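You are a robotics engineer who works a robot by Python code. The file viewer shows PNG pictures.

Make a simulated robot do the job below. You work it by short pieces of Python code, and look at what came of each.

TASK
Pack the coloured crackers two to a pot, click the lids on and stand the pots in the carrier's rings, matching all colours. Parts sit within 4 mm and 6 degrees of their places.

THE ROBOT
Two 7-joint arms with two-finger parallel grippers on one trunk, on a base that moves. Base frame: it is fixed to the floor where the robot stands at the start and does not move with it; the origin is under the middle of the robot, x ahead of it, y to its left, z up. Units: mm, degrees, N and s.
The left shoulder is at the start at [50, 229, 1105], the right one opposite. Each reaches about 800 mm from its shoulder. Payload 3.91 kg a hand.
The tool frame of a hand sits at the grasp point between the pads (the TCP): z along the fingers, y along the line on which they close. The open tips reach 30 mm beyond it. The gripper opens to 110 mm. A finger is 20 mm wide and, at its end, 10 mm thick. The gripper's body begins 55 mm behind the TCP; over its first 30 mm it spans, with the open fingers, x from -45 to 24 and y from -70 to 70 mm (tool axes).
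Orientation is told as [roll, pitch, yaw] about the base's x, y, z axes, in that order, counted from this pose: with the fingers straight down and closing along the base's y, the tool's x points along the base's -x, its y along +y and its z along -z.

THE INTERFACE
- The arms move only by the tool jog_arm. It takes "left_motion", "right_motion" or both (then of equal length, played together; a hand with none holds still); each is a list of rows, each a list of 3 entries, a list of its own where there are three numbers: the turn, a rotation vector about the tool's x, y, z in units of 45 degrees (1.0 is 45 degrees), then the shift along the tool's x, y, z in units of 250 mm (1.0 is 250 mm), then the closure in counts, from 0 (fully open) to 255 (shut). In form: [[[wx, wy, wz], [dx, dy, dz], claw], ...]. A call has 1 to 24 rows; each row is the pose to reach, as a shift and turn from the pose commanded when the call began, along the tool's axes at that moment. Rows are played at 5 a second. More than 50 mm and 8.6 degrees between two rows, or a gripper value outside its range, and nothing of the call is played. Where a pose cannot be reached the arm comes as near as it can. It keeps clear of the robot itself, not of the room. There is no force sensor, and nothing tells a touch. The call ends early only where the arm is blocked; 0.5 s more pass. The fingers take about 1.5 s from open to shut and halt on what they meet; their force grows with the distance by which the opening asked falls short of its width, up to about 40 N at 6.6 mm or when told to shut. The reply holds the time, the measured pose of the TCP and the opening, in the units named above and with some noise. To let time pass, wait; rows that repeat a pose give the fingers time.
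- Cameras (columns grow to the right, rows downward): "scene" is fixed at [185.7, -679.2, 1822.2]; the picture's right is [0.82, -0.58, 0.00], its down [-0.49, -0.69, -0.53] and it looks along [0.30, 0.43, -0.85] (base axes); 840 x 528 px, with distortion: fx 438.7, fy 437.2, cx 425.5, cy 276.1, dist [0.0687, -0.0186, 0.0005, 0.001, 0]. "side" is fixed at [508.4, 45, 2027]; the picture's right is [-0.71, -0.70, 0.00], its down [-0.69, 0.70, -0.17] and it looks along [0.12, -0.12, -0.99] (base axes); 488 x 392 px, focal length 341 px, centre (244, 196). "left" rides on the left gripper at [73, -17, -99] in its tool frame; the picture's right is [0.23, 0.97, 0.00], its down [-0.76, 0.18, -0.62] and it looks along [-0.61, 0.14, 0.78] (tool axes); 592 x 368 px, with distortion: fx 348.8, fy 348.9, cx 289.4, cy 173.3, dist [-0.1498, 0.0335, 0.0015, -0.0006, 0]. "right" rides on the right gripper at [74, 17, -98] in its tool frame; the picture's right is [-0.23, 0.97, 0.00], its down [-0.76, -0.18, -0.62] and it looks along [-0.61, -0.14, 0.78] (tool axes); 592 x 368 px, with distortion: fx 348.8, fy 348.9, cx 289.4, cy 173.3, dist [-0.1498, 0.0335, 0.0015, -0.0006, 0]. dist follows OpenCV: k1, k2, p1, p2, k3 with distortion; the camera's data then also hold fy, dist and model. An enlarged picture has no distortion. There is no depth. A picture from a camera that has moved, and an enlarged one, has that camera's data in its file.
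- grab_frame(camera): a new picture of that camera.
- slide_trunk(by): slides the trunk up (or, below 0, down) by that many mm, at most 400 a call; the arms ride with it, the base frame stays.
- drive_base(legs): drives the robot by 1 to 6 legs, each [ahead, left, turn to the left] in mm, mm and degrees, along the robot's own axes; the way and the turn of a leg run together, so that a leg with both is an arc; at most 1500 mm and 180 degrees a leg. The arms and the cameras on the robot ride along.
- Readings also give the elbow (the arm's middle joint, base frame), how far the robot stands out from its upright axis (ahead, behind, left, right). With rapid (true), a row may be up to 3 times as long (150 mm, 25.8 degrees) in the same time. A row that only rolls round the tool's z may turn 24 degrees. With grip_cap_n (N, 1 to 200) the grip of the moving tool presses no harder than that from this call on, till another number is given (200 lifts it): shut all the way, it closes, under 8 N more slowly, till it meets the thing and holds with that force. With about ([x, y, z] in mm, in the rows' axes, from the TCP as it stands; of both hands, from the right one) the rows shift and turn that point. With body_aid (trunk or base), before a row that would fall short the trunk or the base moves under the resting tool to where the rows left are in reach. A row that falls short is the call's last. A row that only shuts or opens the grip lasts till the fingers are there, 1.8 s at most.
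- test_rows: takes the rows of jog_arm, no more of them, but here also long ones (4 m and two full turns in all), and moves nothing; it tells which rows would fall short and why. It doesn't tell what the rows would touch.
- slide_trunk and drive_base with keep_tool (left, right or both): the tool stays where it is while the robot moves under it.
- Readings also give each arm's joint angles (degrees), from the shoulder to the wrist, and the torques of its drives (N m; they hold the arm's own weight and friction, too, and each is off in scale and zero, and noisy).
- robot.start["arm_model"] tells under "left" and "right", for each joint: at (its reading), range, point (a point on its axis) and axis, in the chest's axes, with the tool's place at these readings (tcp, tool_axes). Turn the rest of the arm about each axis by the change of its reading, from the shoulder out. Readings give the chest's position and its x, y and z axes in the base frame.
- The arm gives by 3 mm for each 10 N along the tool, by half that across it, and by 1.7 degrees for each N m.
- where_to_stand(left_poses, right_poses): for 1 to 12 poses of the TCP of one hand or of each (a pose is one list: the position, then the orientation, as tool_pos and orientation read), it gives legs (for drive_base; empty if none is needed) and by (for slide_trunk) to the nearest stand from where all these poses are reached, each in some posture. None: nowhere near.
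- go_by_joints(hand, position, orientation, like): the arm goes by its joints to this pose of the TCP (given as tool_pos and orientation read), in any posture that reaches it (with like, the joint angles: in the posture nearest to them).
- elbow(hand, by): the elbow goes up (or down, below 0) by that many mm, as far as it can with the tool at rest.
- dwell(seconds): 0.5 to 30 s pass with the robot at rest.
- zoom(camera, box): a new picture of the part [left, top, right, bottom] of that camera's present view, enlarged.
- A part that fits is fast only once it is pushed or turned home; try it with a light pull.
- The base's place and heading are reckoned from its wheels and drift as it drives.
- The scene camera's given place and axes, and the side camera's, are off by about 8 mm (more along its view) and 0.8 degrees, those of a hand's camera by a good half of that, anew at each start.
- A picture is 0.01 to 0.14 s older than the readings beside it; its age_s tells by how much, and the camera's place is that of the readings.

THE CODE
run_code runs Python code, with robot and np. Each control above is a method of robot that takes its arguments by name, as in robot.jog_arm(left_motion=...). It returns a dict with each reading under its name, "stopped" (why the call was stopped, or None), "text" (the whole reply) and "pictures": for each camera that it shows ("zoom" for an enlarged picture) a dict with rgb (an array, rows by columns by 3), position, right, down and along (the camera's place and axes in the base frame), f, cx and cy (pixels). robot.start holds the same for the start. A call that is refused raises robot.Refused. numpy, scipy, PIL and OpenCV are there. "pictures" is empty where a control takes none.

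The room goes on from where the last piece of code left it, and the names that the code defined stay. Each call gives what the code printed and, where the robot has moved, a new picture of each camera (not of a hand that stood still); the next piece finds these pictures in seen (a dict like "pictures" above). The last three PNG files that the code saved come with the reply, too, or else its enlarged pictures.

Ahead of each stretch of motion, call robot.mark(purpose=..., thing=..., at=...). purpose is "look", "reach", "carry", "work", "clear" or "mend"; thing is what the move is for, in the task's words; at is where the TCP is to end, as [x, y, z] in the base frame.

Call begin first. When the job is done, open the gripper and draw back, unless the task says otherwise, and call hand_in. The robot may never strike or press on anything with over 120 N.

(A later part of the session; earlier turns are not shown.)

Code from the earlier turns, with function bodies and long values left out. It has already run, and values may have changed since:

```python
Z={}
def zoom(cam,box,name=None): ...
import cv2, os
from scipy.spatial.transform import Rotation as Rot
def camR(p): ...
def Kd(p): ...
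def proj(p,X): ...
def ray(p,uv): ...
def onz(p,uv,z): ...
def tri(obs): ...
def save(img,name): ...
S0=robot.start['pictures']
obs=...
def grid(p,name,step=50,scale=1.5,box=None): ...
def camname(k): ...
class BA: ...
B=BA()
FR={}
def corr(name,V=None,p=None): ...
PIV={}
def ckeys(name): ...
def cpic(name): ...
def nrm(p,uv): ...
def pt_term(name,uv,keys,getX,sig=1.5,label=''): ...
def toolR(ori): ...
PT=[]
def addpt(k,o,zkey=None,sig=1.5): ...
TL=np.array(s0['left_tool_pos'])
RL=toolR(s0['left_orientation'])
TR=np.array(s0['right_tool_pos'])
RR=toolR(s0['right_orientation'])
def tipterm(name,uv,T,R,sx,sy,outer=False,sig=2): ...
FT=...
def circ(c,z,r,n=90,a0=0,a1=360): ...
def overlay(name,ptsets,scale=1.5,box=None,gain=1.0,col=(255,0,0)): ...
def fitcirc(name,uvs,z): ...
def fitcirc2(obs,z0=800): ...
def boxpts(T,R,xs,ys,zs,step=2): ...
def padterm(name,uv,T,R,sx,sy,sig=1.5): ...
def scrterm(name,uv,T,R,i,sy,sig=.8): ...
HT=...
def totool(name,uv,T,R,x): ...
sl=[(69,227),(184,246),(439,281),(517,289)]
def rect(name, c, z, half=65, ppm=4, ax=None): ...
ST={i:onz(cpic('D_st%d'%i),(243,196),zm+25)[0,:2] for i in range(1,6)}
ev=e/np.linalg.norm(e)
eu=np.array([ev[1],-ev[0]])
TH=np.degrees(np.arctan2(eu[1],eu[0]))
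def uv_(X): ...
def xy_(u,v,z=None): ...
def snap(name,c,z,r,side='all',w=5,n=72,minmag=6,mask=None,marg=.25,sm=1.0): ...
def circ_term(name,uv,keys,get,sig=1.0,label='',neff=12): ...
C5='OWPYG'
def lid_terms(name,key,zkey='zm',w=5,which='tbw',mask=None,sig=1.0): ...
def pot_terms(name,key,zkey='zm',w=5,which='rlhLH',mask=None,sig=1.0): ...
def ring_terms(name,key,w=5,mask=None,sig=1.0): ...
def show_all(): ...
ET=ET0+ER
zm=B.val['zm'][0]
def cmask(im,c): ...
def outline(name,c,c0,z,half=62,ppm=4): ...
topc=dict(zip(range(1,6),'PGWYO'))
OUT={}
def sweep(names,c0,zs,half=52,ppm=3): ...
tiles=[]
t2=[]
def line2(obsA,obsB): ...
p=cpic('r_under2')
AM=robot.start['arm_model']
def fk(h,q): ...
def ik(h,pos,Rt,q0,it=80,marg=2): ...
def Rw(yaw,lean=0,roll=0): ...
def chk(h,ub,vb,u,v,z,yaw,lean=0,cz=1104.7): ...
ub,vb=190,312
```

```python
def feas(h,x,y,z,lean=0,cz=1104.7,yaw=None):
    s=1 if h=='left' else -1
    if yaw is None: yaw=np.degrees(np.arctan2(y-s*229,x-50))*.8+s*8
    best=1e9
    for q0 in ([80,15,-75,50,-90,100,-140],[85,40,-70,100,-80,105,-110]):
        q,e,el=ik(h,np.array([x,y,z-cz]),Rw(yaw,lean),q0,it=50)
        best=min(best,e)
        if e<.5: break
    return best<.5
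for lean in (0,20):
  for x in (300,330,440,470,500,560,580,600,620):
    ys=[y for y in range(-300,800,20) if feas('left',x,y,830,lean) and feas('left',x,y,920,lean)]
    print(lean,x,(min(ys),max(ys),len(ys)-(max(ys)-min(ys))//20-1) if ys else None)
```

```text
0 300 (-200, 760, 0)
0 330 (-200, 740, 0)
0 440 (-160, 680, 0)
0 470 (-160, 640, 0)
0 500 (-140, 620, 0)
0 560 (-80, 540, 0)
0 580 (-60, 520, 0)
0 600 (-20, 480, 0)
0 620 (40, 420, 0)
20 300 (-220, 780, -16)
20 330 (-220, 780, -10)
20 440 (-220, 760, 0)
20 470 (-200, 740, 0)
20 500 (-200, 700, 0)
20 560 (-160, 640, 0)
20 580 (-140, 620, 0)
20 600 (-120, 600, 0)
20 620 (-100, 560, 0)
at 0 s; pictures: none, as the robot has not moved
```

```python
X,r=tri([(cpic('s_shelf'),(578,75)),(cpic('d_shelf'),(311,29))]);print(uv_(X),r)
for z in (X[2]-10,X[2]-30,X[2]-60): print(z,uv_(onz(cpic('d_shelf'),[(0,187),(200,100),(400,12)],z)))
print('wall foot',uv_(onz(cpic('d_shelf'),[(130,133),(350,42)],783)))
def rel(stand,u,v):
    a=np.radians(stand[2]);d=np.array([u-stand[0],v-stand[1]]);return np.array([d[0]*np.cos(a)+d[1]*np.sin(a),-d[0]*np.sin(a)+d[1]*np.cos(a)])
def row(p0,R0,p,R,c): return [list(np.degrees(Rot.from_matrix(R0.T@R).as_rotvec())/45),list(R0.T@(np.array(p)-p0)/250),int(round(c))]
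stand=(190,115,-12)
VS=[590,451,312,172,33]
for u,z in ((506,825),(643,835),(785,872)):
    for v in VS:
        x,y=rel(stand,u,v);yaw=np.degrees(np.arctan2(y-229,x-50))*.6+5
        q,e,el=ik('left',np.array([x,y,z-1104.7]),Rw(yaw),[80,35,-75,80,-90,100,-130])
        r=robot.test_rows(left_motion=[row(TL,RL,[x,y,z+80],Rw(yaw),0),row(TL,RL,[x,y,z],Rw(yaw),0)])
        print(u,v,(round(x),round(y)),round(yaw),round(e,1),q.round(),r['text'][:400].replace('\n',' | '))
```

```text
[[ 803.75  -57.29 1437.69]] [11.77 11.77]
1427.6936253372521 [[ 735.02  582.66 1427.69]
 [ 746.2   195.22 1427.69]
 [ 760.41 -231.79 1427.69]]
1407.6936253372521 [[ 744.46  594.38 1407.69]
 [ 756.01  193.9  1407.69]
 [ 770.71 -247.48 1407.69]]
1377.6936253372521 [[ 758.62  611.97 1377.69]
 [ 770.73  191.93 1377.69]
 [ 786.14 -271.02 1377.69]]
wall foot [[1044.59  447.64  783.  ]
 [1052.85 -490.88  783.  ]]
506 590 (210, 530) 42 0.0 [  59.  116.  -89.  117.  -90.   60. -136.] every row is in reach
506 451 (239, 394) 30 0.0 [  57.  104.  -84.  136. -103.   67. -116.] every row is in reach
506 312 (268, 258) 10 0.0 [  60.   76.  -82.  142. -111.   83. -103.] left hand would fall short: row 1 (row 1: joint 4 at its end (1 is at the shoulder); short by 6.0 mm and 0.0 degrees; another posture of the arm reaches the last pose; with body_aid the robot looks for a place from which the rows are in reach)
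506 172 (297, 121) -9 0.0 [  67.   42.  -86.  132. -111.   93. -100.] every row is in reach
506 33 (326, -15) -20 0.0 [  71.   14.  -89.  111. -109.   93. -104.] every row is in reach
643 590 (344, 559) 34 0.0 [  62.   93.  -78.   93.  -89.   74. -146.] every row is in reach
643 451 (373, 423) 24 0.0 [  64.   84.  -77.  109.  -97.   79. -130.] every row is in reach
643 312 (402, 287) 11 0.0 [  67.   64.  -78.  114. -102.   86. -120.] every row is in reach
643 172 (431, 150) -2 0.0 [  72.   40.  -82.  106. -104.   90. -117.] every row is in reach
643 33 (460, 14) -12 0.0 [  75.   15.  -85.   87. -105.   91. -121.] every row is in reach
785 590 (483, 588) 29 0.1 [  75.   65.  -74.   53.  -97.   88. -164.] every row is in reach
785 451 (512, 452) 20 0.0 [  75.   61.  -75.   73.  -98.   90. -149.] every row is in reach
785 312 (541, 316) 11 0.0 [  77.   47.  -77.   78.  -99.   91. -140.] every row is in reach
785 172 (570, 179) 2 0.1 [  79.   28.  -79.   69. -101.   92. -138.] every row is in reach
785 33 (599, 43) -6 0.0 [  82.    3.  -81.   44. -101.   90. -146.] every row is in reach
at 0 s; pictures: scene, side
```

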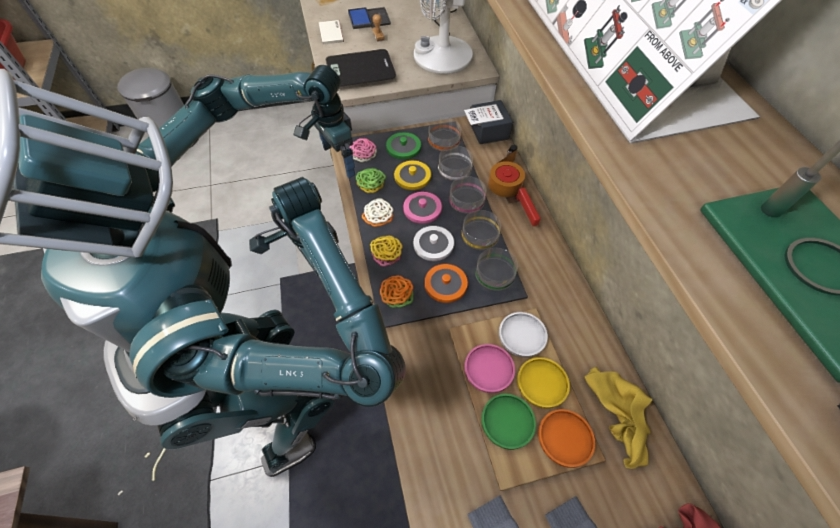

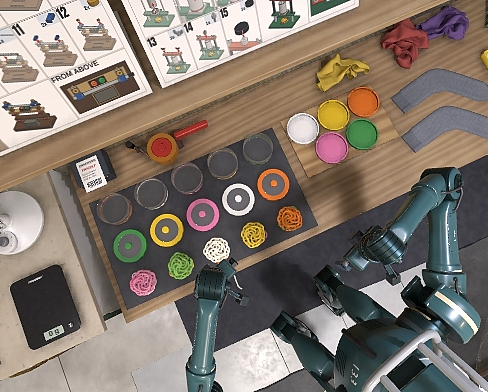

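```python
from scipy.spatial.transform import Slerp
LAST=robot.start
def pose(r=None,h='left'):
    r=r or LAST;return np.array(r[h+'_tool_pos'],float),toolR(r[h+'_orientation'])
def cl(w): return float(np.clip(255*(1-w/110),0,255))
def blendpath(P,rad):
    P=[np.array(p,float) for p in P];out=[P[0]]
    for i in range(1,len(P)-1):
        a,b,c=P[i-1],P[i],P[i+1];la=np.linalg.norm(a-b);lc=np.linalg.norm(c-b);r=rad[i-1] if hasattr(rad,'__len__') else rad
        ra=min(r,la*(1 if i==1 else .5));rc=min(r,lc*(1 if i==len(P)-2 else .5))
        A=b+(a-b)/max(la,1e-9)*ra;C=b+(c-b)/max(lc,1e-9)*rc
        for t in np.linspace(0,1,20): out.append((1-t)**2*A+2*t*(1-t)*b+t*t*C)
    out.append(P[-1]);out=np.array(out);s=np.r_[0,np.cumsum(np.linalg.norm(np.diff(out,axis=0),axis=1))]
    return out,s
def steps(L,vmax,v0,v1,acc):
    for n in range(1,200):
        i=np.arange(n);d=np.minimum(vmax,np.minimum(v0+acc*i,v1+acc*(n-1-i)))
        if d.sum()>=L: return np.cumsum(d)/d.sum()
def plan(p0,R0,way,R1,c0,c1=None,vmax=42,v0=10,v1=6,acc=11,rad=40,rot=(0.05,0.9),crange=(0,1),n=None):
    pts,s=blendpath([p0]+list(way),rad);L=max(s[-1],1e-6);ang=np.degrees(Rot.from_matrix(R0.T@R1).magnitude())
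    c1=c0 if c1 is None else c1
    for k in range(30):
        f=steps(L,vmax,v0,v1,acc) if n is None else (1-np.cos(np.pi*np.arange(1,n+1)/n))/2
        tt=np.arange(1,len(f)+1)/len(f)
        g=np.clip((tt-rot[0])/(rot[1]-rot[0]),0,1);g=.5*g+.5*(1-np.cos(np.pi*g))/2
        if ang*np.diff(np.r_[0,g]).max()<8.2 or n: break
        vmax*=.88;acc*=.9;v0*=.9;v1*=.9
    sl_=Slerp([0,1],Rot.from_matrix([R0,R1]))
    cg=np.clip((tt-crange[0])/(crange[1]-crange[0]),0,1)
    return [(np.array([np.interp(a*L,s,pts[:,j]) for j in range(3)]),sl_(b).as_matrix(),c0+(c1-c0)*c) for a,b,c in zip(f,g,cg)]
def rows_of(p0,R0,seq): return [row(p0,R0,p,R,c) for p,R,c in seq]
def brief(r):
    print({k:r[k] for k in ('time_s','stopped','left_tool_pos','left_orientation','left_gripper_width','left_joint angles','robot x, y, heading','chest position') if k in r})
stand=(175,100,-12)
x,y=rel(stand,506-30,174)
sL=plan(TL,RL,[[x,y,950]],Rw(0),0,cl(104),n=9)
sR=plan(TR,RR,[[290,-290,1060]],Rw(0),0,n=9)
rl=rows_of(TL,RL,sL);rr=rows_of(TR,RR,sR)
print(x,y,robot.test_rows(left_motion=rl,right_motion=rr)['text'])
d=xy_(stand[0],stand[1]);th=np.radians(TH+stand[2])
S=np.array([[np.sin(th)/th,-(1-np.cos(th))/th],[(1-np.cos(th))/th,np.sin(th)/th]]);leg=list(np.linalg.solve(S,d))+[np.degrees(th)];print(d,leg)
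```

```text
279.0369627003613 134.96434139044717 every row is in reach
[199.78  26.73] [np.float64(185.87482775534056), np.float64(85.42781475524068), np.float64(-34.12286970656011)]
at 0 s; pictures: scene, side
```

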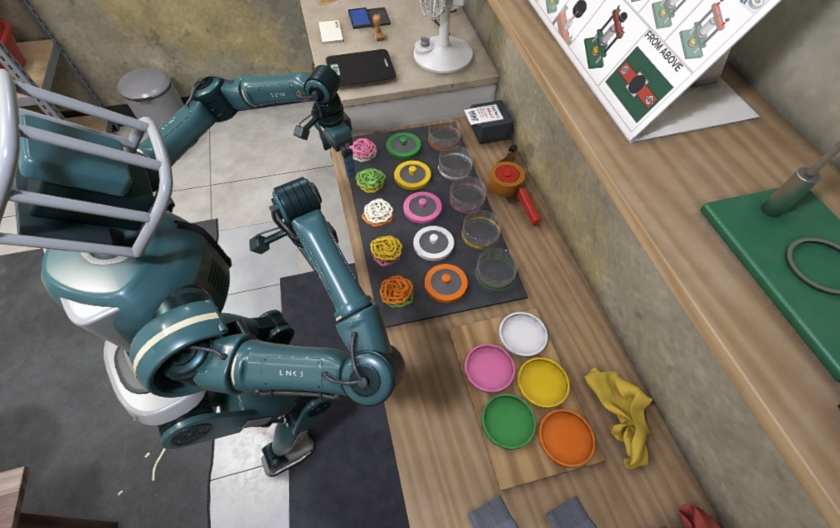

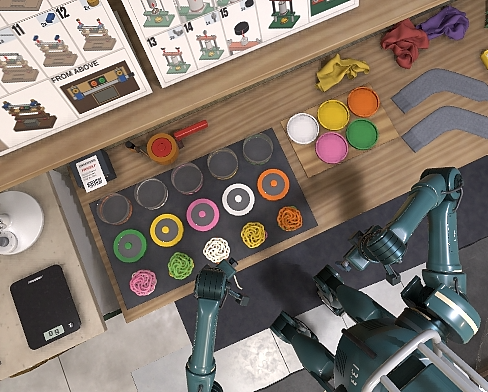

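```python
robot.mark(purpose='reach',thing='yellow cracker',at=list(xy_(476,174,950)))
LAST=robot.jog_arm(left_motion=rl,right_motion=rr)
print(LAST['text'])
P=[];
for i in range(6):
    r=robot.grab_frame(camera='left');P.append(r['pictures']['left']['position'])
print(r.keys());print(np.array(P))
```

```text
time_s: 2.3
left_tool_pos: [279.7, 136.8, 950.1]
left_orientation: [0.3, 0.1, 0.1]
left_gripper_width: 104.1
left_joint angles: [90.8, 45.2, -82.6, 139.3, -83.5, 95.1, -85.5]
left_joint torques: [8.05, 0.7, 5.84, -0.18, 0.49, 0.02, 0.5]
left_elbow: [282.4, 436.7, 1113.8]
right_tool_pos: [291.3, -290.9, 1060.7]
right_orientation: [0.0, 0.0, 0.0]
right_gripper_width: 109.9
right_joint angles: [102.0, 75.6, -69.5, 131.4, -65.2, 111.3, -118.8]
right_joint torques: [6.58, -1.84, 4.5, -1.23, -0.14, 0.03, 0.01]
right_elbow: [142.1, -525.5, 1133.3]
left joints allow a turn about the tool's z of: [80.0, -260.0]
right joints allow a turn about the tool's z of: [290.0, -50.0]
trunk travel left (down, up): [-325.0, 178.0]
robot x, y, heading: [-0.6, -1.7, 0.0]
stands out: [345.0, 295.0, 497.0, 589.0]
chest position: [-0.1, -0.2, 1108.3]
chest axes: [[1.0, 0.0, 0.0], [0.0, 1.0, 0.0], [0.0, 0.0, 1.0]]
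dict_keys(['stopped', 'text', 'taken', 'pictures'])
[[ 206.1  119.  1049.9]
 [ 206.1  119.  1049.9]
 [ 206.1  119.  1049.9]
 [ 206.1  119.  1049.9]
 [ 206.1  119.  1049.9]
 [ 206.1  119.  1049.9]]
at 2 s; pictures: scene, right, left, side
```

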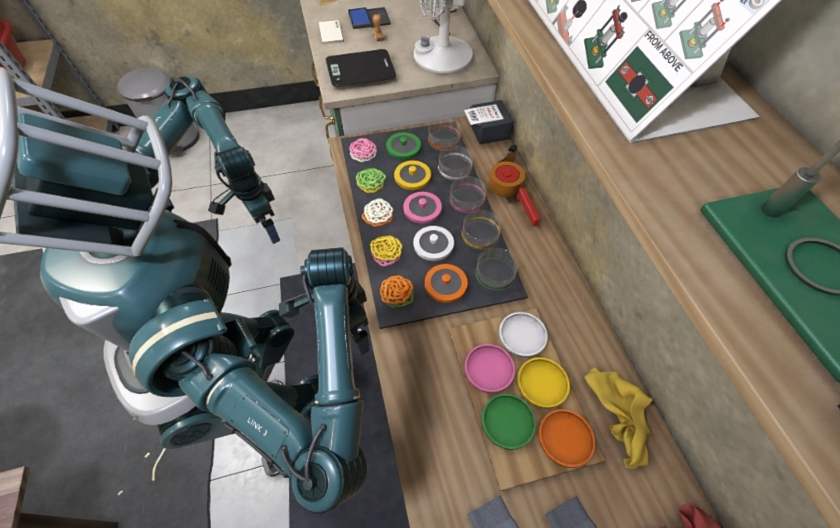

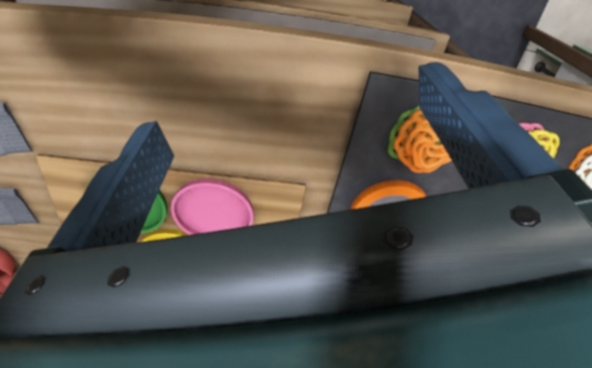

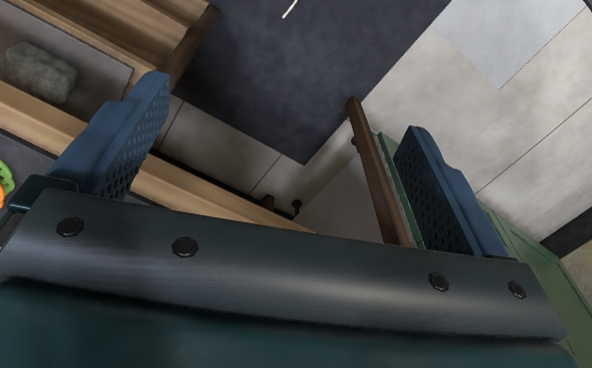

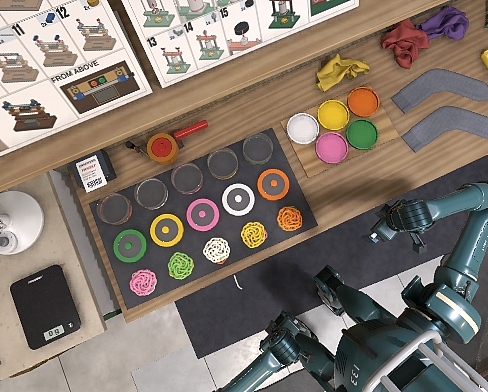

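```python
Z['l_1']=seen['left'];Z['r_1']=seen['right']
print(uv_(tri([(cpic('l_1'),(146,62)),(cpic('r_1'),(448,35))])[0]),uv_(tri([(cpic('l_1'),(220,13)),(cpic('r_1'),(413,8))])[0]))
LOG=[]
def logpose(r,pic,h='left',show=True):
    T,R=pose(r,h);c=R.T@(pic['position']-T);Rc=camR(pic)@R
    p,Rk,_,_=fk(h,r[h+'_joint angles']);A=np.array(r['chest axes']).T
    LOG.append((h,T,R,np.array(pic['position']),camR(pic),np.array(r[h+'_joint angles']),np.array(r['chest position']),A))
    if show: print(h,c,np.degrees(Rot.from_matrix(Rc).as_rotvec()),'fk-read',A@p+r['chest position']-T)
for h in ('left','right'):
    logpose(robot.start,S0[h],h);logpose(LAST,seen[h],h)
print(open('now.json').read()[:600])
zoom('left',[0,0,300,186],'l_1u');zoom('scene',[215,165,335,245],'s_1f');zoom('right',[130,60,470,260],'r_1z')
```

```text
[[425.87 124.04 557.31]] [[439.13 183.91 160.45]]
left [ 73.93 -16.17 -99.6 ] [ 32.46  25.72 -73.85] fk-read [1.19 1.51 0.17]
left [ 73.81 -17.15 -99.76] [ 32.45  25.8  -73.75] fk-read [-0.62 -0.28  1.13]
right [ 75.3  16.7 -98.5] [ 27.4   34.47 -98.73] fk-read [ 1.06 -0.36  0.35]
right [ 76.9  18.1 -97.3] [ 27.39  34.52 -98.78] fk-read [-0.24 -0.48  1.27]
{"scene": "pics/107_scene", "right": "pics/107_right", "left": "pics/107_left", "side": "pics/107_side"}
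at 2 s; pictures: 108_zoom.png, 109_zoom.png, 110_zoom.png
```

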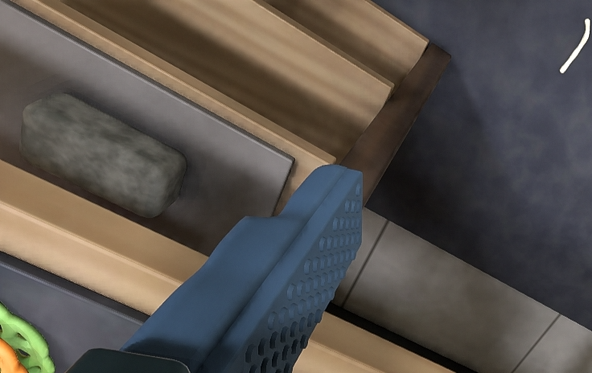

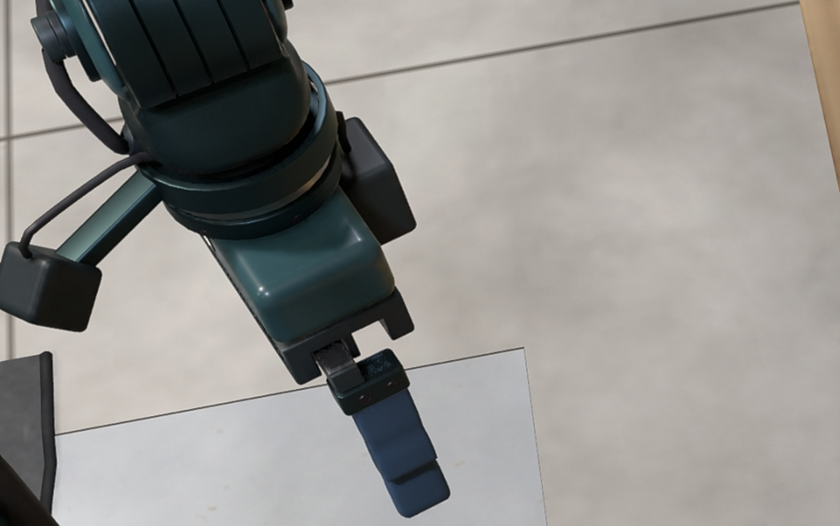

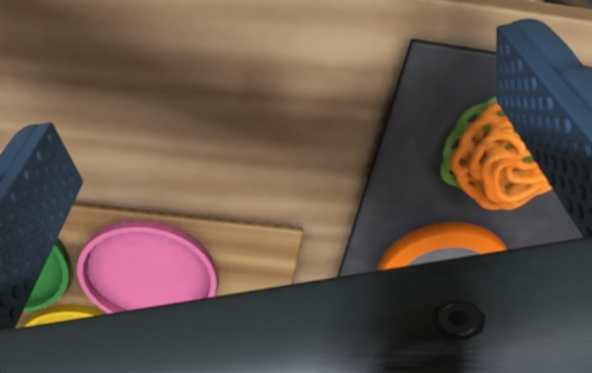

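```python
R1=LAST
robot.mark(purpose='reach',thing='yellow cracker',at=[float(a) for a in xy_(476,174,950)])
LAST=robot.drive_base(legs=[[float(a) for a in leg]])
print(LAST['text'])
```

```text
time_s: 8.3
left_tool_pos: [464.9, 27.8, 949.3]
left_orientation: [0.4, 0.1, -26.6]
left_gripper_width: 104.1
left_joint angles: [90.8, 45.2, -82.6, 139.2, -83.5, 95.1, -85.6]
left_joint torques: [8.48, 1.19, 6.28, -0.22, 0.34, 0.04, 0.52]
left_elbow: [603.7, 290.2, 1115.8]
right_tool_pos: [283.6, -358.8, 1061.1]
right_orientation: [0.0, 0.0, -26.7]
right_gripper_width: 109.9
right_joint angles: [102.0, 75.6, -69.5, 131.5, -65.2, 111.3, -118.8]
right_joint torques: [6.54, -1.38, 4.74, -1.43, -0.11, -0.04, -0.06]
right_elbow: [43.3, -499.0, 1136.3]
trunk travel left (down, up): [-327.0, 176.0]
robot x, y, heading: [160.8, 30.7, -26.7]
stands out: [345.0, 295.0, 497.0, 589.0]
chest position: [154.1, 32.0, 1107.1]
chest axes: [[0.8936, -0.4488, 0.0], [0.4488, 0.8936, 0.0], [0.0, 0.0, 1.0]]
stopped in leg 1: the robot was blocked (the scanner: something stands in the base's way); the commanded pose is now the measured one
at 8 s; pictures: scene, right, left, side
```

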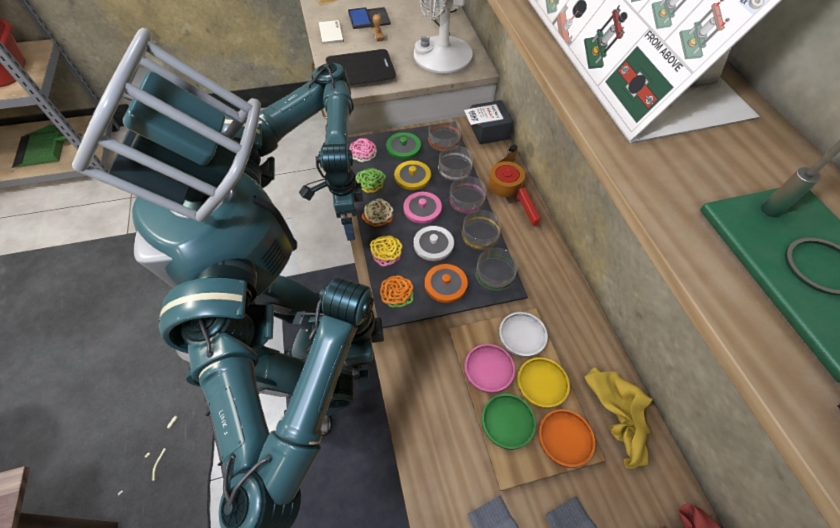

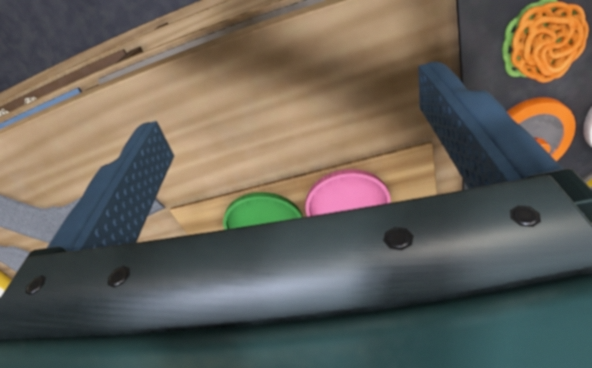

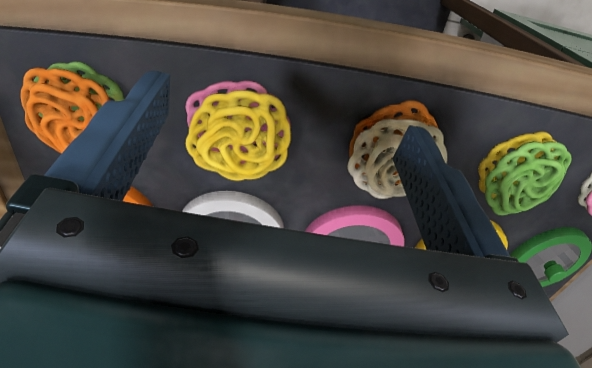

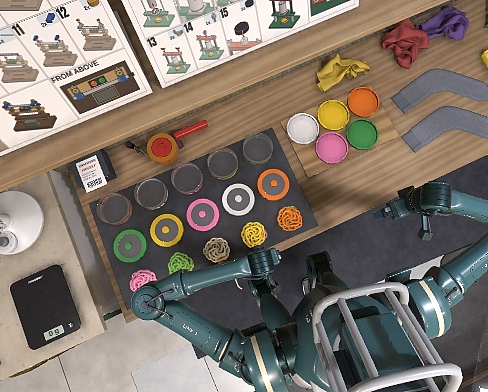

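```python
logpose(LAST,seen['left']);logpose(LAST,seen['right'],'right')
Z['l_2']=seen['left']
zoom('side',[225,225,365,335],'d_knees')
grid(Z['d_knees'],'a.png',50,2)
V=B.val;L=V['lidS']
save(overlay('l_2',[circ(V['lid'+c],zm+L[0],L[1],60) for c in C5]+[circ(V['lid'+c],zm+L[0],L[2],60) for c in C5]+[np.c_[OUT[i][0][::12],np.full(len(OUT[i][0][::12]),zm+26)] for i in OUT],2.5),'b.png')
def P6(u,v,z,yaw,lean=0): return [float(a) for a in list(xy_(u,v,z))+[0,-lean,yaw+TH]]
for poses in ([P6(785,33,872,-15),P6(785,590,872,25),P6(506,312,840,0)],[P6(785,33,872,-15)],[P6(900,33,872,-15)],[P6(1000,33,872,-15)],[P6(785,590,872,25)],[P6(900,590,872,25)]):
    try:
        r=robot.where_to_stand(left_poses=poses);print(r['text'])
    except Exception as ex: print(ex)
```

```text
left [  73.46  -18.   -100.1 ] [ 32.33  25.83 -73.73] fk-read [0.46 0.83 0.79]
right [ 75.97  15.97 -97.1 ] [ 27.38  34.51 -98.78] fk-read [-0.23  0.22 -0.52]
legs: [[0.0, 225.0, 0.0], [0.0, 0.0, -90.0]]
by: 100.0
legs: [[0.0, -150.0, 0.0], [0.0, 0.0, -30.0]]
by: 0.0
legs: [[0.0, -150.0, 0.0], [0.0, 0.0, -60.0]]
by: 0.0
legs: None
by: None
legs: [[0.0, 225.0, 0.0], [0.0, 0.0, -30.0]]
by: 0.0
legs: [[0.0, 375.0, 0.0], [0.0, 0.0, -60.0]]
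by: 0.0
at 8 s; pictures: scene, side, a.png, b.png
```

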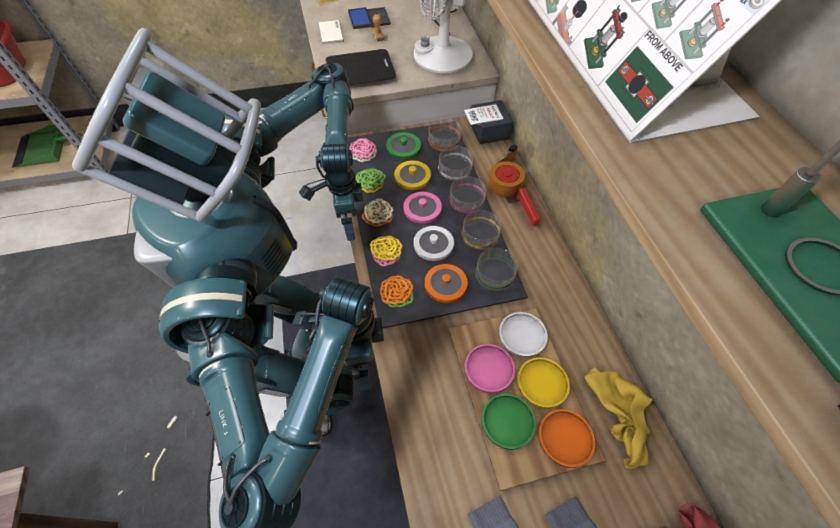

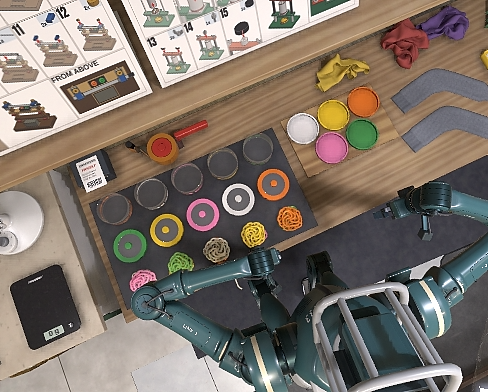

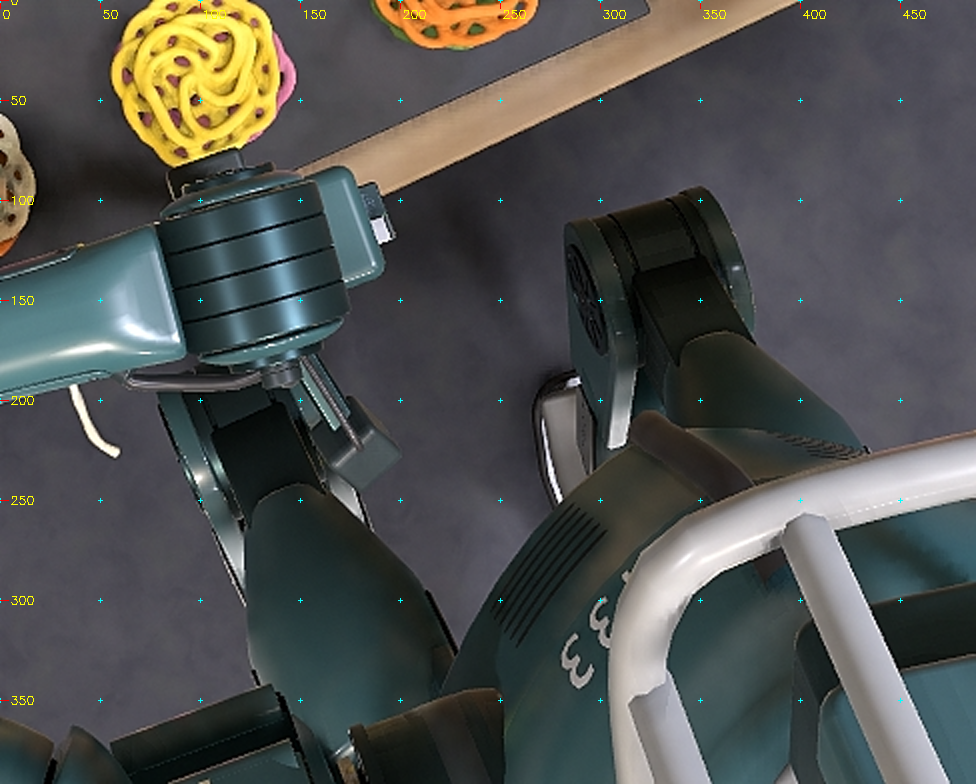

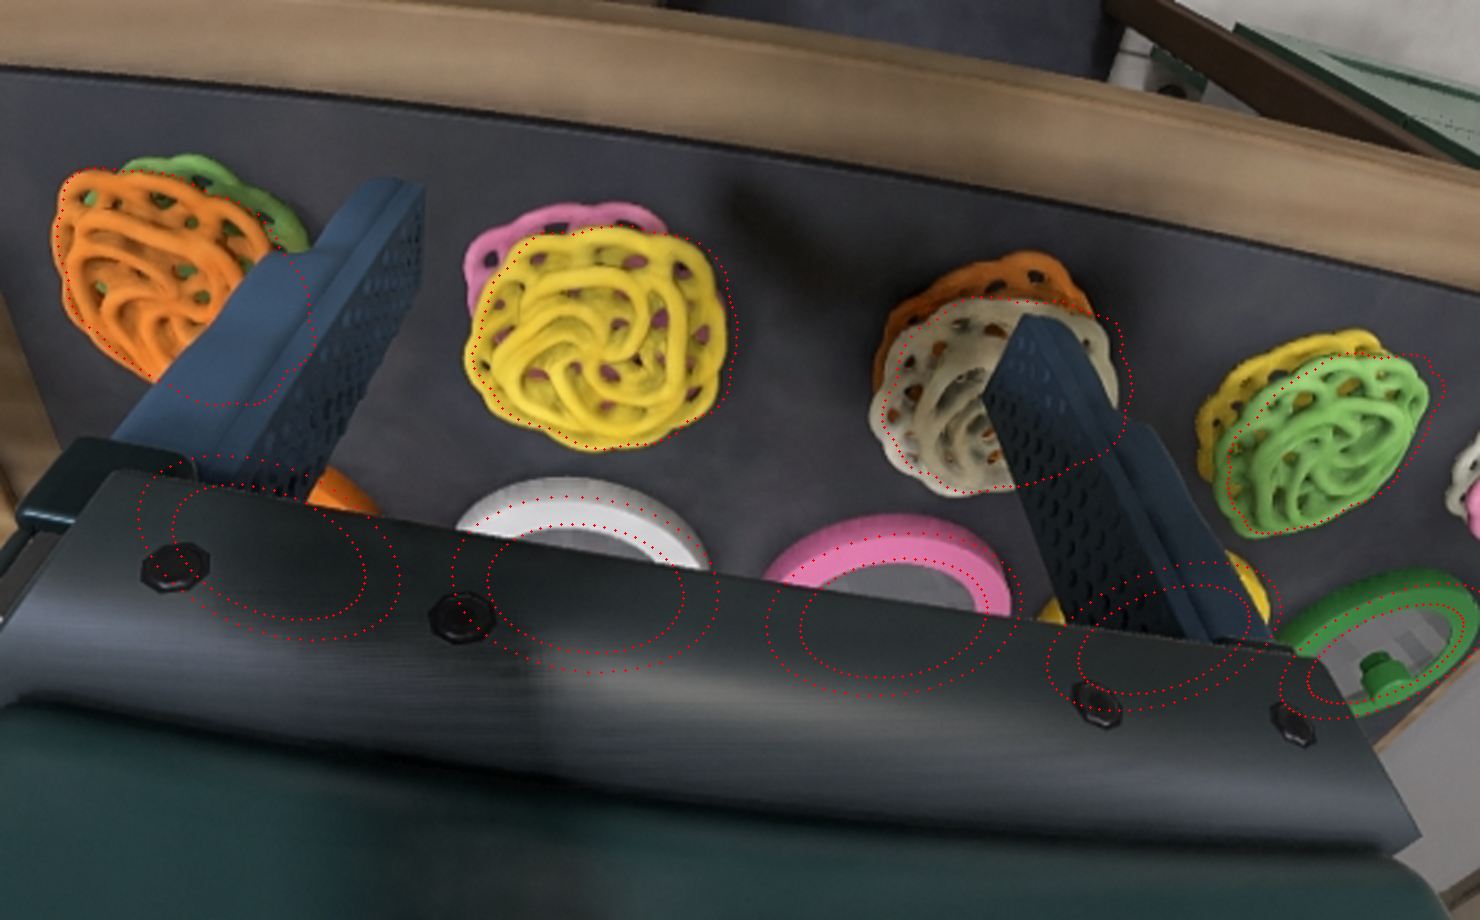

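```python
zoom('left',[160,60,430,250],'l_2a');zoom('left',[440,110,592,300],'l_2b');zoom('left',[10,40,170,215],'l_2c')
R2=LAST
print('little table behind',uv_(onz(cpic('s_raw0'),[(25,468),(0,470)],750)),uv_(onz(cpic('s_raw0'),[(25,468),(115,520)],450)))
def arc(dx,dy,dth):
    th=np.radians(dth)
    S=np.eye(2) if abs(th)<1e-6 else np.array([[np.sin(th)/th,-(1-np.cos(th))/th],[(1-np.cos(th))/th,np.sin(th)/th]])
    return [float(a) for a in np.linalg.solve(S,[dx,dy])]+[float(dth)]
def cur_stand(r=None):
    r=r or LAST;a=np.array(r['chest axes'][0]);return np.r_[uv_(np.array(r['chest position']))[0,:2],np.degrees(np.arctan2(a[1],a[0]))-TH]
def leg_to(st):
    c=cur_stand();d=rel(c,st[0],st[1]);return arc(d[0],d[1],st[2]-c[2])
stand=(128,123,-25)
print(cur_stand(),leg_to(stand))
for u,z in ((506,825),(506,880),(643,835),(785,872)):
    for v in VS:
        x,y=rel(stand,u,v);yaw=np.degrees(np.arctan2(y-229,x-50))*.7+5
        q,e,el=ik('left',np.array([x,y,z-1107]),Rw(yaw),[80,35,-75,80,-90,100,-130])
        print(u,v,z,(round(x),round(y)),'yaw(table)',round(yaw+stand[2]),round(e,1),q.round())
```

```text
little table behind [[-359.42 -187.73  750.  ]
 [-408.39 -179.05  750.  ]] [[-580.08  -84.87  450.  ]
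 [-329.33 -280.05  450.  ]]
[130.7   87.68  -4.54] [-11.683031094121842, 33.64416413157919, -20.455321716612737]
506 590 825 (145, 583) yaw(table) 32 0.0 [  61.  124.  -96.  111.  -85.   56. -138.]
506 451 825 (204, 457) yaw(table) 19 0.0 [  57.  115.  -88.  131.  -99.   59. -118.]
506 312 825 (263, 331) yaw(table) -2 0.0 [  58.   91.  -82.  139. -108.   74. -107.]
506 172 825 (322, 204) yaw(table) -24 0.0 [  65.   59.  -83.  131. -109.   88. -106.]
506 33 825 (381, 78) yaw(table) -37 0.0 [  70.   31.  -86.  112. -108.   91. -112.]
506 590 880 (145, 583) yaw(table) 32 0.1 [  67.  129.  -89.  113.  -83.   69. -140.]
506 451 880 (204, 457) yaw(table) 19 0.0 [  65.  120.  -83.  134.  -91.   71. -122.]
506 312 880 (263, 331) yaw(table) -2 0.0 [  66.   94.  -76.  142.  -97.   82. -109.]
506 172 880 (322, 204) yaw(table) -24 0.0 [  71.   59.  -78.  134. -100.   94. -105.]
506 33 880 (381, 78) yaw(table) -37 0.0 [  76.   31.  -81.  114. -101.   96. -110.]
643 590 835 (269, 641) yaw(table) 23 0.0 [  61.  103.  -84.   86.  -82.   69. -150.]
643 451 835 (328, 515) yaw(table) 12 0.0 [  62.   96.  -79.  104.  -92.   73. -134.]
643 312 835 (387, 389) yaw(table) -2 0.0 [  65.   78.  -77.  110.  -99.   81. -125.]
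643 172 835 (446, 262) yaw(table) -17 0.0 [  70.   55.  -79.  104. -103.   87. -123.]
643 33 835 (505, 136) yaw(table) -28 0.0 [  74.   31.  -82.   87. -104.   89. -128.]
785 590 872 (398, 701) yaw(table) 18 1.9 [  78.   73.  -82.   41.  -90.   85. -170.]
785 451 872 (457, 575) yaw(table) 8 0.0 [  72.   72.  -74.   65.  -95.   87. -154.]
785 312 872 (516, 449) yaw(table) -2 0.1 [  75.   60.  -75.   72.  -98.   89. -146.]
785 172 872 (575, 322) yaw(table) -13 0.0 [  78.   42.  -77.   65. -100.   91. -145.]
785 33 872 (633, 196) yaw(table) -22 0.0 [  82.   16.  -79.   41. -101.   89. -154.]
at 8 s; pictures: 121_zoom.png, 122_zoom.png, 123_zoom.png
```

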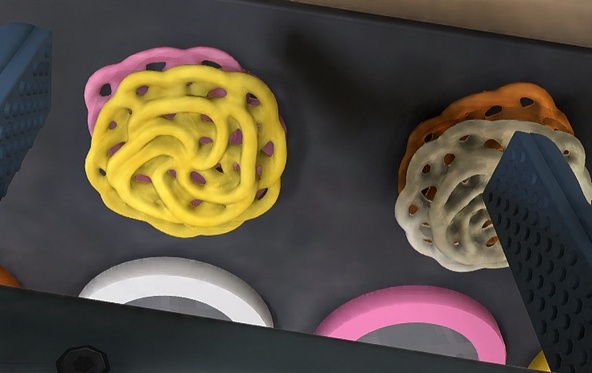

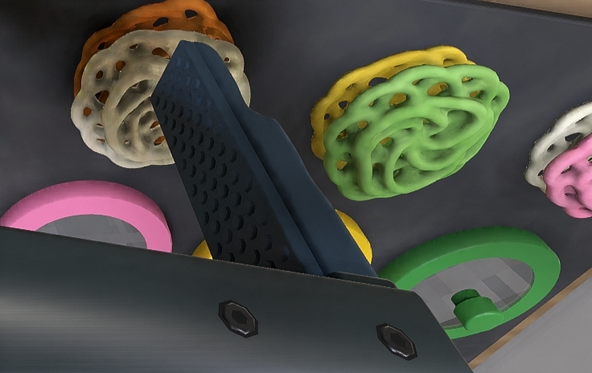

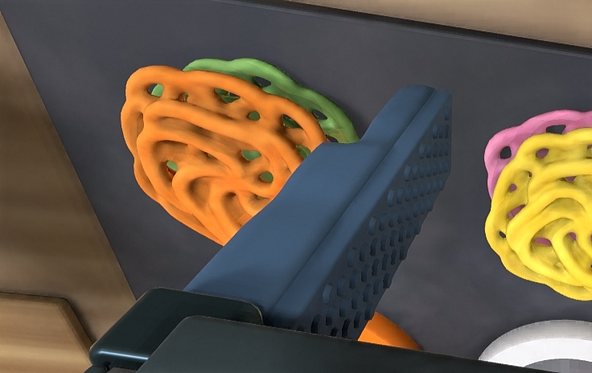

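```python
robot.mark(purpose='reach',thing='yellow cracker',at=[float(a) for a in xy_(438,127,950)])
LAST=robot.drive_base(legs=[leg_to(stand)])
print(LAST['text']);print(cur_stand())
```

```text
time_s: 9.9
left_tool_pos: [455.0, -50.2, 950.2]
left_orientation: [0.2, 0.1, -47.7]
left_gripper_width: 104.1
left_joint angles: [90.8, 45.2, -82.6, 139.2, -83.5, 95.1, -85.6]
left_joint torques: [8.54, 2.03, 5.66, 0.17, 0.34, -0.09, 0.57]
left_elbow: [675.4, 148.0, 1112.3]
right_tool_pos: [145.5, -345.9, 1060.8]
right_orientation: [-0.1, -0.1, -47.9]
right_gripper_width: 109.9
right_joint angles: [102.0, 75.6, -69.5, 131.6, -65.2, 111.3, -118.8]
right_joint torques: [6.23, -1.81, 4.7, -1.59, -0.03, 0.07, -0.01]
right_elbow: [-125.8, -392.8, 1134.4]
trunk travel left (down, up): [-327.0, 176.0]
robot x, y, heading: [162.4, 67.3, -47.9]
stands out: [345.0, 295.0, 497.0, 590.0]
chest position: [165.4, 65.7, 1107.8]
chest axes: [[0.6718, -0.7407, -0.0001], [0.7407, 0.6718, 0.0001], [-0.0001, -0.0001, 1.0]]
[128.48 123.15 -25.67]
at 10 s; pictures: scene, right, left, side
```

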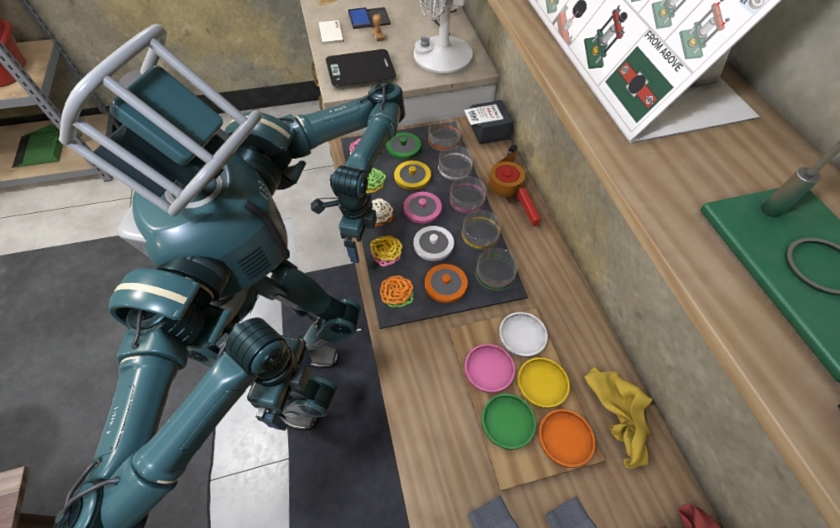

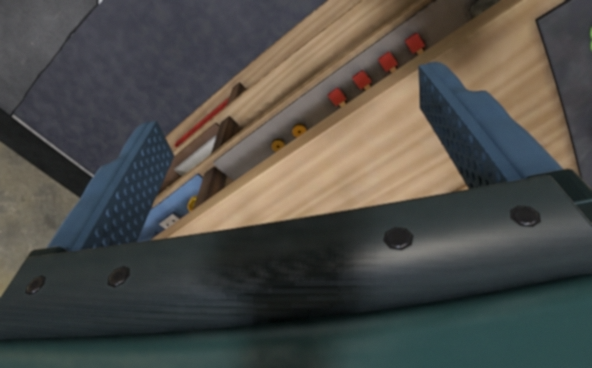

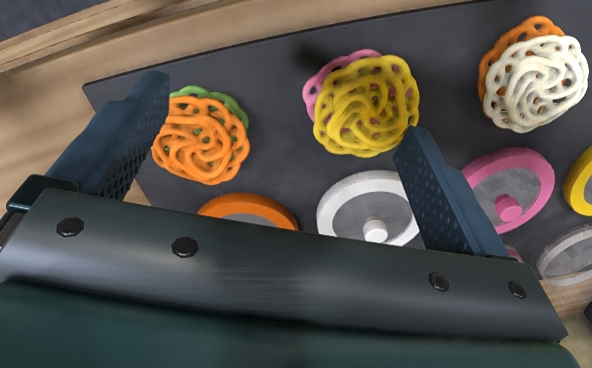

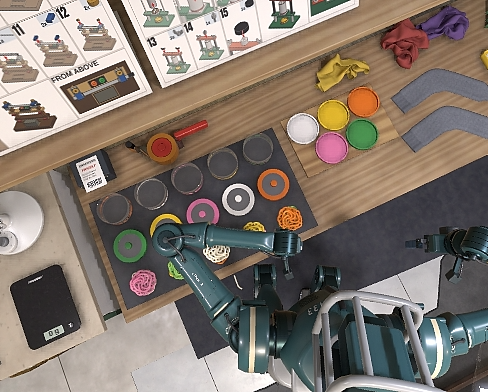

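```python
logpose(LAST,seen['left'])
Z['l_3']=seen['left']
zoom('left',[300,130,440,260],'l_3a');zoom('left',[450,120,592,290],'l_3b');zoom('left',[70,60,310,240],'l_3c');zoom('left',[290,35,435,170],'l_3d')
R3=LAST
# hand-eye: pose of the tool in the TRUE left camera frame
Rc0=Rot.from_rotvec(np.radians([32.42,25.78,-73.78])).as_matrix()   # tool axes -> camera axes
B.add('he',np.r_[-Rc0@np.array([73.5,-17,-99.5]),0,0,0],[5,5,5,.7,.7,.7])
def he(V=None):
    V=V or B.val;return V['he'][:3],cv2.Rodrigues(np.radians(V['he'][3:]))[0]@Rc0
def tool_from(name,V=None):
    pos,R=corr(name,V);t,Rc=he(V);return pos+R.T@t,R.T@Rc
def hand_term(name,uv,keys,getX,sig):
    n=nrm(Z[name],uv)[0];f=Z[name]['f']
    def fn(V):
        t,Rc=he(V);c=t+Rc@getX(V);return (c[:2]/c[2]-n[:2])*f/sig
    return ('hand@'+name,['he']+keys,fn)
HT2=[hand_term(nm,uv,['pad'],(lambda sx,sy:lambda V:V['pad']*[sx,sy,1])(sx,sy),1.2) for nm,uv,sx,sy in (('l_f1',(407,69),1,-1),('l_f1',(406.5,159),-1,-1),('l_f2',(181,44.5),1,1),('l_f2',(141.5,118),-1,1))]
HT2+=[hand_term('l_raw0',uv,['screw'],(lambda i,sy:lambda V:np.array([V['screw'][0],sy*V['screw'][i],V['screw'][3]]))(i,sy),.8) for uv,(i,sy) in zip(sl,[(2,-1),(1,-1),(1,1),(2,1)])]
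HT2+=[t for t in HT if '@r_' in t[0]]
FRAME={};RT={}
def new_frame(fk_,names,r,standkey=None):
    B.add(fk_,np.zeros(6),[.7,.7,.7,.07,.07,.07]);PIV[fk_]=np.array(Z[names[0]]['position'],float)
    for n in names: FR[n]=(fk_,)+((standkey,) if standkey else ())
    T,R=pose(r);nm=names[0];FRAME[fk_]=dict(names=list(names),r=r,stand=standkey,w=r['left_gripper_width'])
    def fn(V):
        t,Rt=tool_from(nm,V);T_,R_=T,R
        if standkey:
            e=V[standkey];Q=cv2.Rodrigues(np.radians(e[3:]))[0];T_=Q@(T-PIV[standkey])+PIV[standkey]+e[:3];R_=Q@R
        return np.r_[(t-T_)/.8,np.degrees(cv2.Rodrigues(Rt@R_.T)[0].ravel())/.09]
    RT[fk_]=('read@'+fk_,ckeys(nm)+['he'],fn)
def new_stand(k,r): B.add(k,np.zeros(6),[6,6,.05,.01,.01,.6]);PIV[k]=np.array(r['chest position'],float)
new_stand('A0',R2);new_stand('A',R3)
new_frame('f0',['l_raw0','l0a','l0b','l_st2','l_st3','l_f1','l_f2'],robot.start)
new_frame('f2',['l_2','l_2a','l_2b','l_2c'],R2,'A0')
new_frame('f3',['l_3','l_3a','l_3b','l_3c','l_3d'],R3,'A')
def handmask(name,w,extra=()):
    p=Z[name];H,W=p['rgb'].shape[:2];m=np.zeros((H,W),np.uint8);t,Rc=he();K,d=Kd(p)
    def pr(X):
        c=t+np.array(X,float)@Rc.T;q=dict(p,position=np.zeros(3),right=[1,0,0],down=[0,1,0],along=[0,0,1]);return proj(q,c)
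    for s in (1,-1):
        for zs,th in (((30.5,3),10.5),((5,-55),16)):
            X=[[x,s*(w/2+y),z] for x in (-11,11) for y in (-.5,th) for z in np.linspace(zs[0],zs[1],8)]
            cv2.fillConvexPoly(m,cv2.convexHull(np.clip(pr(X),-1e4,1e4).astype(np.int32)),1)
    for X in extra: cv2.fillConvexPoly(m,cv2.convexHull(np.clip(pr(X),-1e4,1e4).astype(np.int32)),1)
    yy,xx=np.mgrid[0:H:4,0:W:4];v=nrm(p,np.c_[xx.ravel(),yy.ravel()])@Rc;o=-Rc.T@t
    s=(-54-o[2])/v[:,2];X=o+v*s[:,None];b=((X[:,0]<25)&((np.abs(X[:,1])<max(56,w/2+18)))|(s<0)).reshape(xx.shape).astype(np.uint8)
    m|=cv2.resize(b,None,fx=4,fy=4,interpolation=cv2.INTER_NEAREST)[:H,:W]
    m=cv2.dilate(m,np.ones((9,9),np.uint8));return m
def mfun(m): return lambda u:bool(m[int(u[1]),int(u[0])])
LT={}
def left_terms(name,lids=C5,pots='',w=5,extra=(),potwhich='rlh'):
    m=handmask(name,FRAME[FR[name][0]]['w'],extra);T=[];sig=max(.7,Z[name]['f']/1000)
    for c in lids: T+=lid_terms(name,'lid'+c,w=w,mask=mfun(m),sig=sig)
    for c in pots: T+=pot_terms(name,'pot'+c,w=w,mask=mfun(m),sig=sig,which=potwhich)
    LT[name]=T;return T
def allterms(): return PT2+FT+HT2+ET+list(RT.values())+[t for v in LT.values() for t in v]
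PT2=[t for t in PT if not (t[0][0]=='k' and '@l' in t[0])]
PT2+=[pt_term(a,uv,[k,'zk'],(lambda k:lambda V:np.r_[V[k],V['zk']])(k),2,k) for k in ('kw','kp','ky') for a,uv in obs[k] if a[0]=='l']
PT2.append(pt_term('l_3',(82,85),['matNR','zm'],lambda V:np.r_[V['matNR'],V['zm']],1,'matNR'))
for w in (7,4,2.5):
    for n in ['l0a','l0b','l_2a','l_2b','l_3a','l_3b','l_3c']: left_terms(n,w=w)
    B.solve(allterms(),iters=6)
for k in ['he','c_left','c_scene','c_side','A0','A','f0','f2','f3','zm','lidS','lidP']: print(k,B.val[k],B.sd[k])
for t in list(RT.values())+HT2[:8]: print(t[0],t[2](B.val))
print([(t[0],len(t[2](B.val)),round(float(np.sqrt(np.mean(t[2](B.val)**2))),1)) for v in LT.values() for t in v])
def lidpts(c,V=None):
    V=V or B.val;L=V['lidS'];z=V['zm'][0];return [circ(V['lid'+c],z+L[0],L[1],60),circ(V['lid'+c],z+L[0],L[2],60),circ(V['lid'+c],z+L[3],L[1],60)]
save(np.vstack([np.hstack([overlay(n,sum([lidpts(c) for c in C5],[]),1.5) for n in ns]) for ns in (('l_3a','l_3b'),('l_2a','l0a'))]),'a.png')
```

```text
left [ 74.42 -17.95 -99.23] [ 32.54  25.71 -73.94] fk-read [-0.46  0.59  0.57]
iters 5 cost 407.7
iters 4 cost 202.2
iters 4 cost 195.9
he [  0.42  -4.6  126.54   0.59  -0.22   0.01] [0.12 0.33 0.8  0.09 0.08 0.08]
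c_left [-0.69  0.58 -1.36 -0.58  0.22 -0.05] [0.63 0.68 0.96 0.08 0.08 0.09]
c_scene [ 2.57 -4.64 -0.46  0.16  0.83 -0.06] [2.18 1.36 3.34 0.05 0.08 0.1 ]
c_side [-1.86  0.64  4.67  0.21  0.12  0.01] [1.74 2.53 3.01 0.11 0.08 0.11]
A0 [-1.14 -0.61 -0.    0.    0.    0.35] [0.84 1.12 0.05 0.01 0.01 0.09]
A [-2.8  -0.48 -0.    0.   -0.    0.47] [0.85 1.18 0.05 0.01 0.01 0.1 ]
f0 [-0.13 -0.49  0.45 -0.04 -0.   -0.02] [0.57 0.58 0.51 0.05 0.06 0.06]
f2 [ 0.03  0.32 -0.32  0.06 -0.03 -0.01] [0.59 0.59 0.5  0.05 0.06 0.06]
f3 [ 0.3  -0.07 -0.1  -0.02  0.    0.04] [0.59 0.59 0.49 0.06 0.05 0.06]
zm [785.36] [1.56]
lidS [15.47 58.18 42.73  1.7 ] [0.93 0.2  0.14 0.94]
lidP [713.92  46.69] [1.19 0.7 ]
read@f0 [-0.42  0.83  0.37  0.11  0.34 -0.22]
read@f2 [-0.07 -0.57  0.03 -0.67  0.49  0.45]
read@f3 [-0.58  0.1  -0.68  0.89 -1.   -0.51]
hand@l_f1 [-0.71  0.39]
hand@l_f1 [-0.23  0.71]
hand@l_f2 [ 0.25 -0.15]
hand@l_f2 [-0.2   0.15]
hand@l_raw0 [ 0.36 -0.85]
hand@l_raw0 [-0.11  0.62]
hand@l_raw0 [-0.09 -0.05]
hand@l_raw0 [ 0.38 -0.26]
[('lidWb@l0a', 9, 0.2), ('lidWw@l0a', 5, 0.1), ('lidPt@l0a', 23, 0.1), ('lidPb@l0a', 22, 0.3), ('lidPw@l0a', 54, 0.4), ('lidYt@l0a', 4, 0.1), ('lidYb@l0a', 30, 0.3), ('lidYw@l0a', 53, 0.1), ('lidGb@l0a', 26, 0.2), ('lidGw@l0a', 20, 0.1), ('lidOb@l0b', 18, 0.4), ('lidOw@l0b', 16, 0.1), ('lidWt@l0b', 18, 0.3), ('lidWb@l0b', 20, 0.4), ('lidWw@l0b', 44, 0.3), ('lidPt@l0b', 23, 0.1), ('lidPb@l0b', 22, 0.2), ('lidPw@l0b', 54, 0.5), ('lidYb@l0b', 25, 0.2), ('lidYw@l0b', 42, 0.2), ('lidWb@l_2a', 23, 0.2), ('lidPb@l_2a', 25, 0.2), ('lidPw@l_2a', 15, 0.1), ('lidPb@l_2b', 24, 0.2), ('lidPw@l_2b', 16, 0.1), ('lidGt@l_2b', 9, 0.4), ('lidGb@l_2b', 19, 0.4), ('lidGw@l_2b', 28, 0.6), ('lidOb@l_3a', 9, 0.4), ('lidWb@l_3a', 21, 0.3), ('lidWw@l_3a', 34, 0.4), ('lidWb@l_3b',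 9, 0.1), ('lidWw@l_3b', 21, 0.2), ('lidPt@l_3b', 18, 0.6), ('lidPb@l_3b', 16, 0.7), ('lidPw@l_3b', 42, 0.5), ('lidYt@l_3b', 5, 0.4), ('lidYb@l_3b', 19, 0.5), ('lidYw@l_3b', 25, 0.2), ('lidOb@l_3c', 24, 0.3), ('lidWb@l_3c', 8, 0.5)]
at 10 s; pictures: a.png
```

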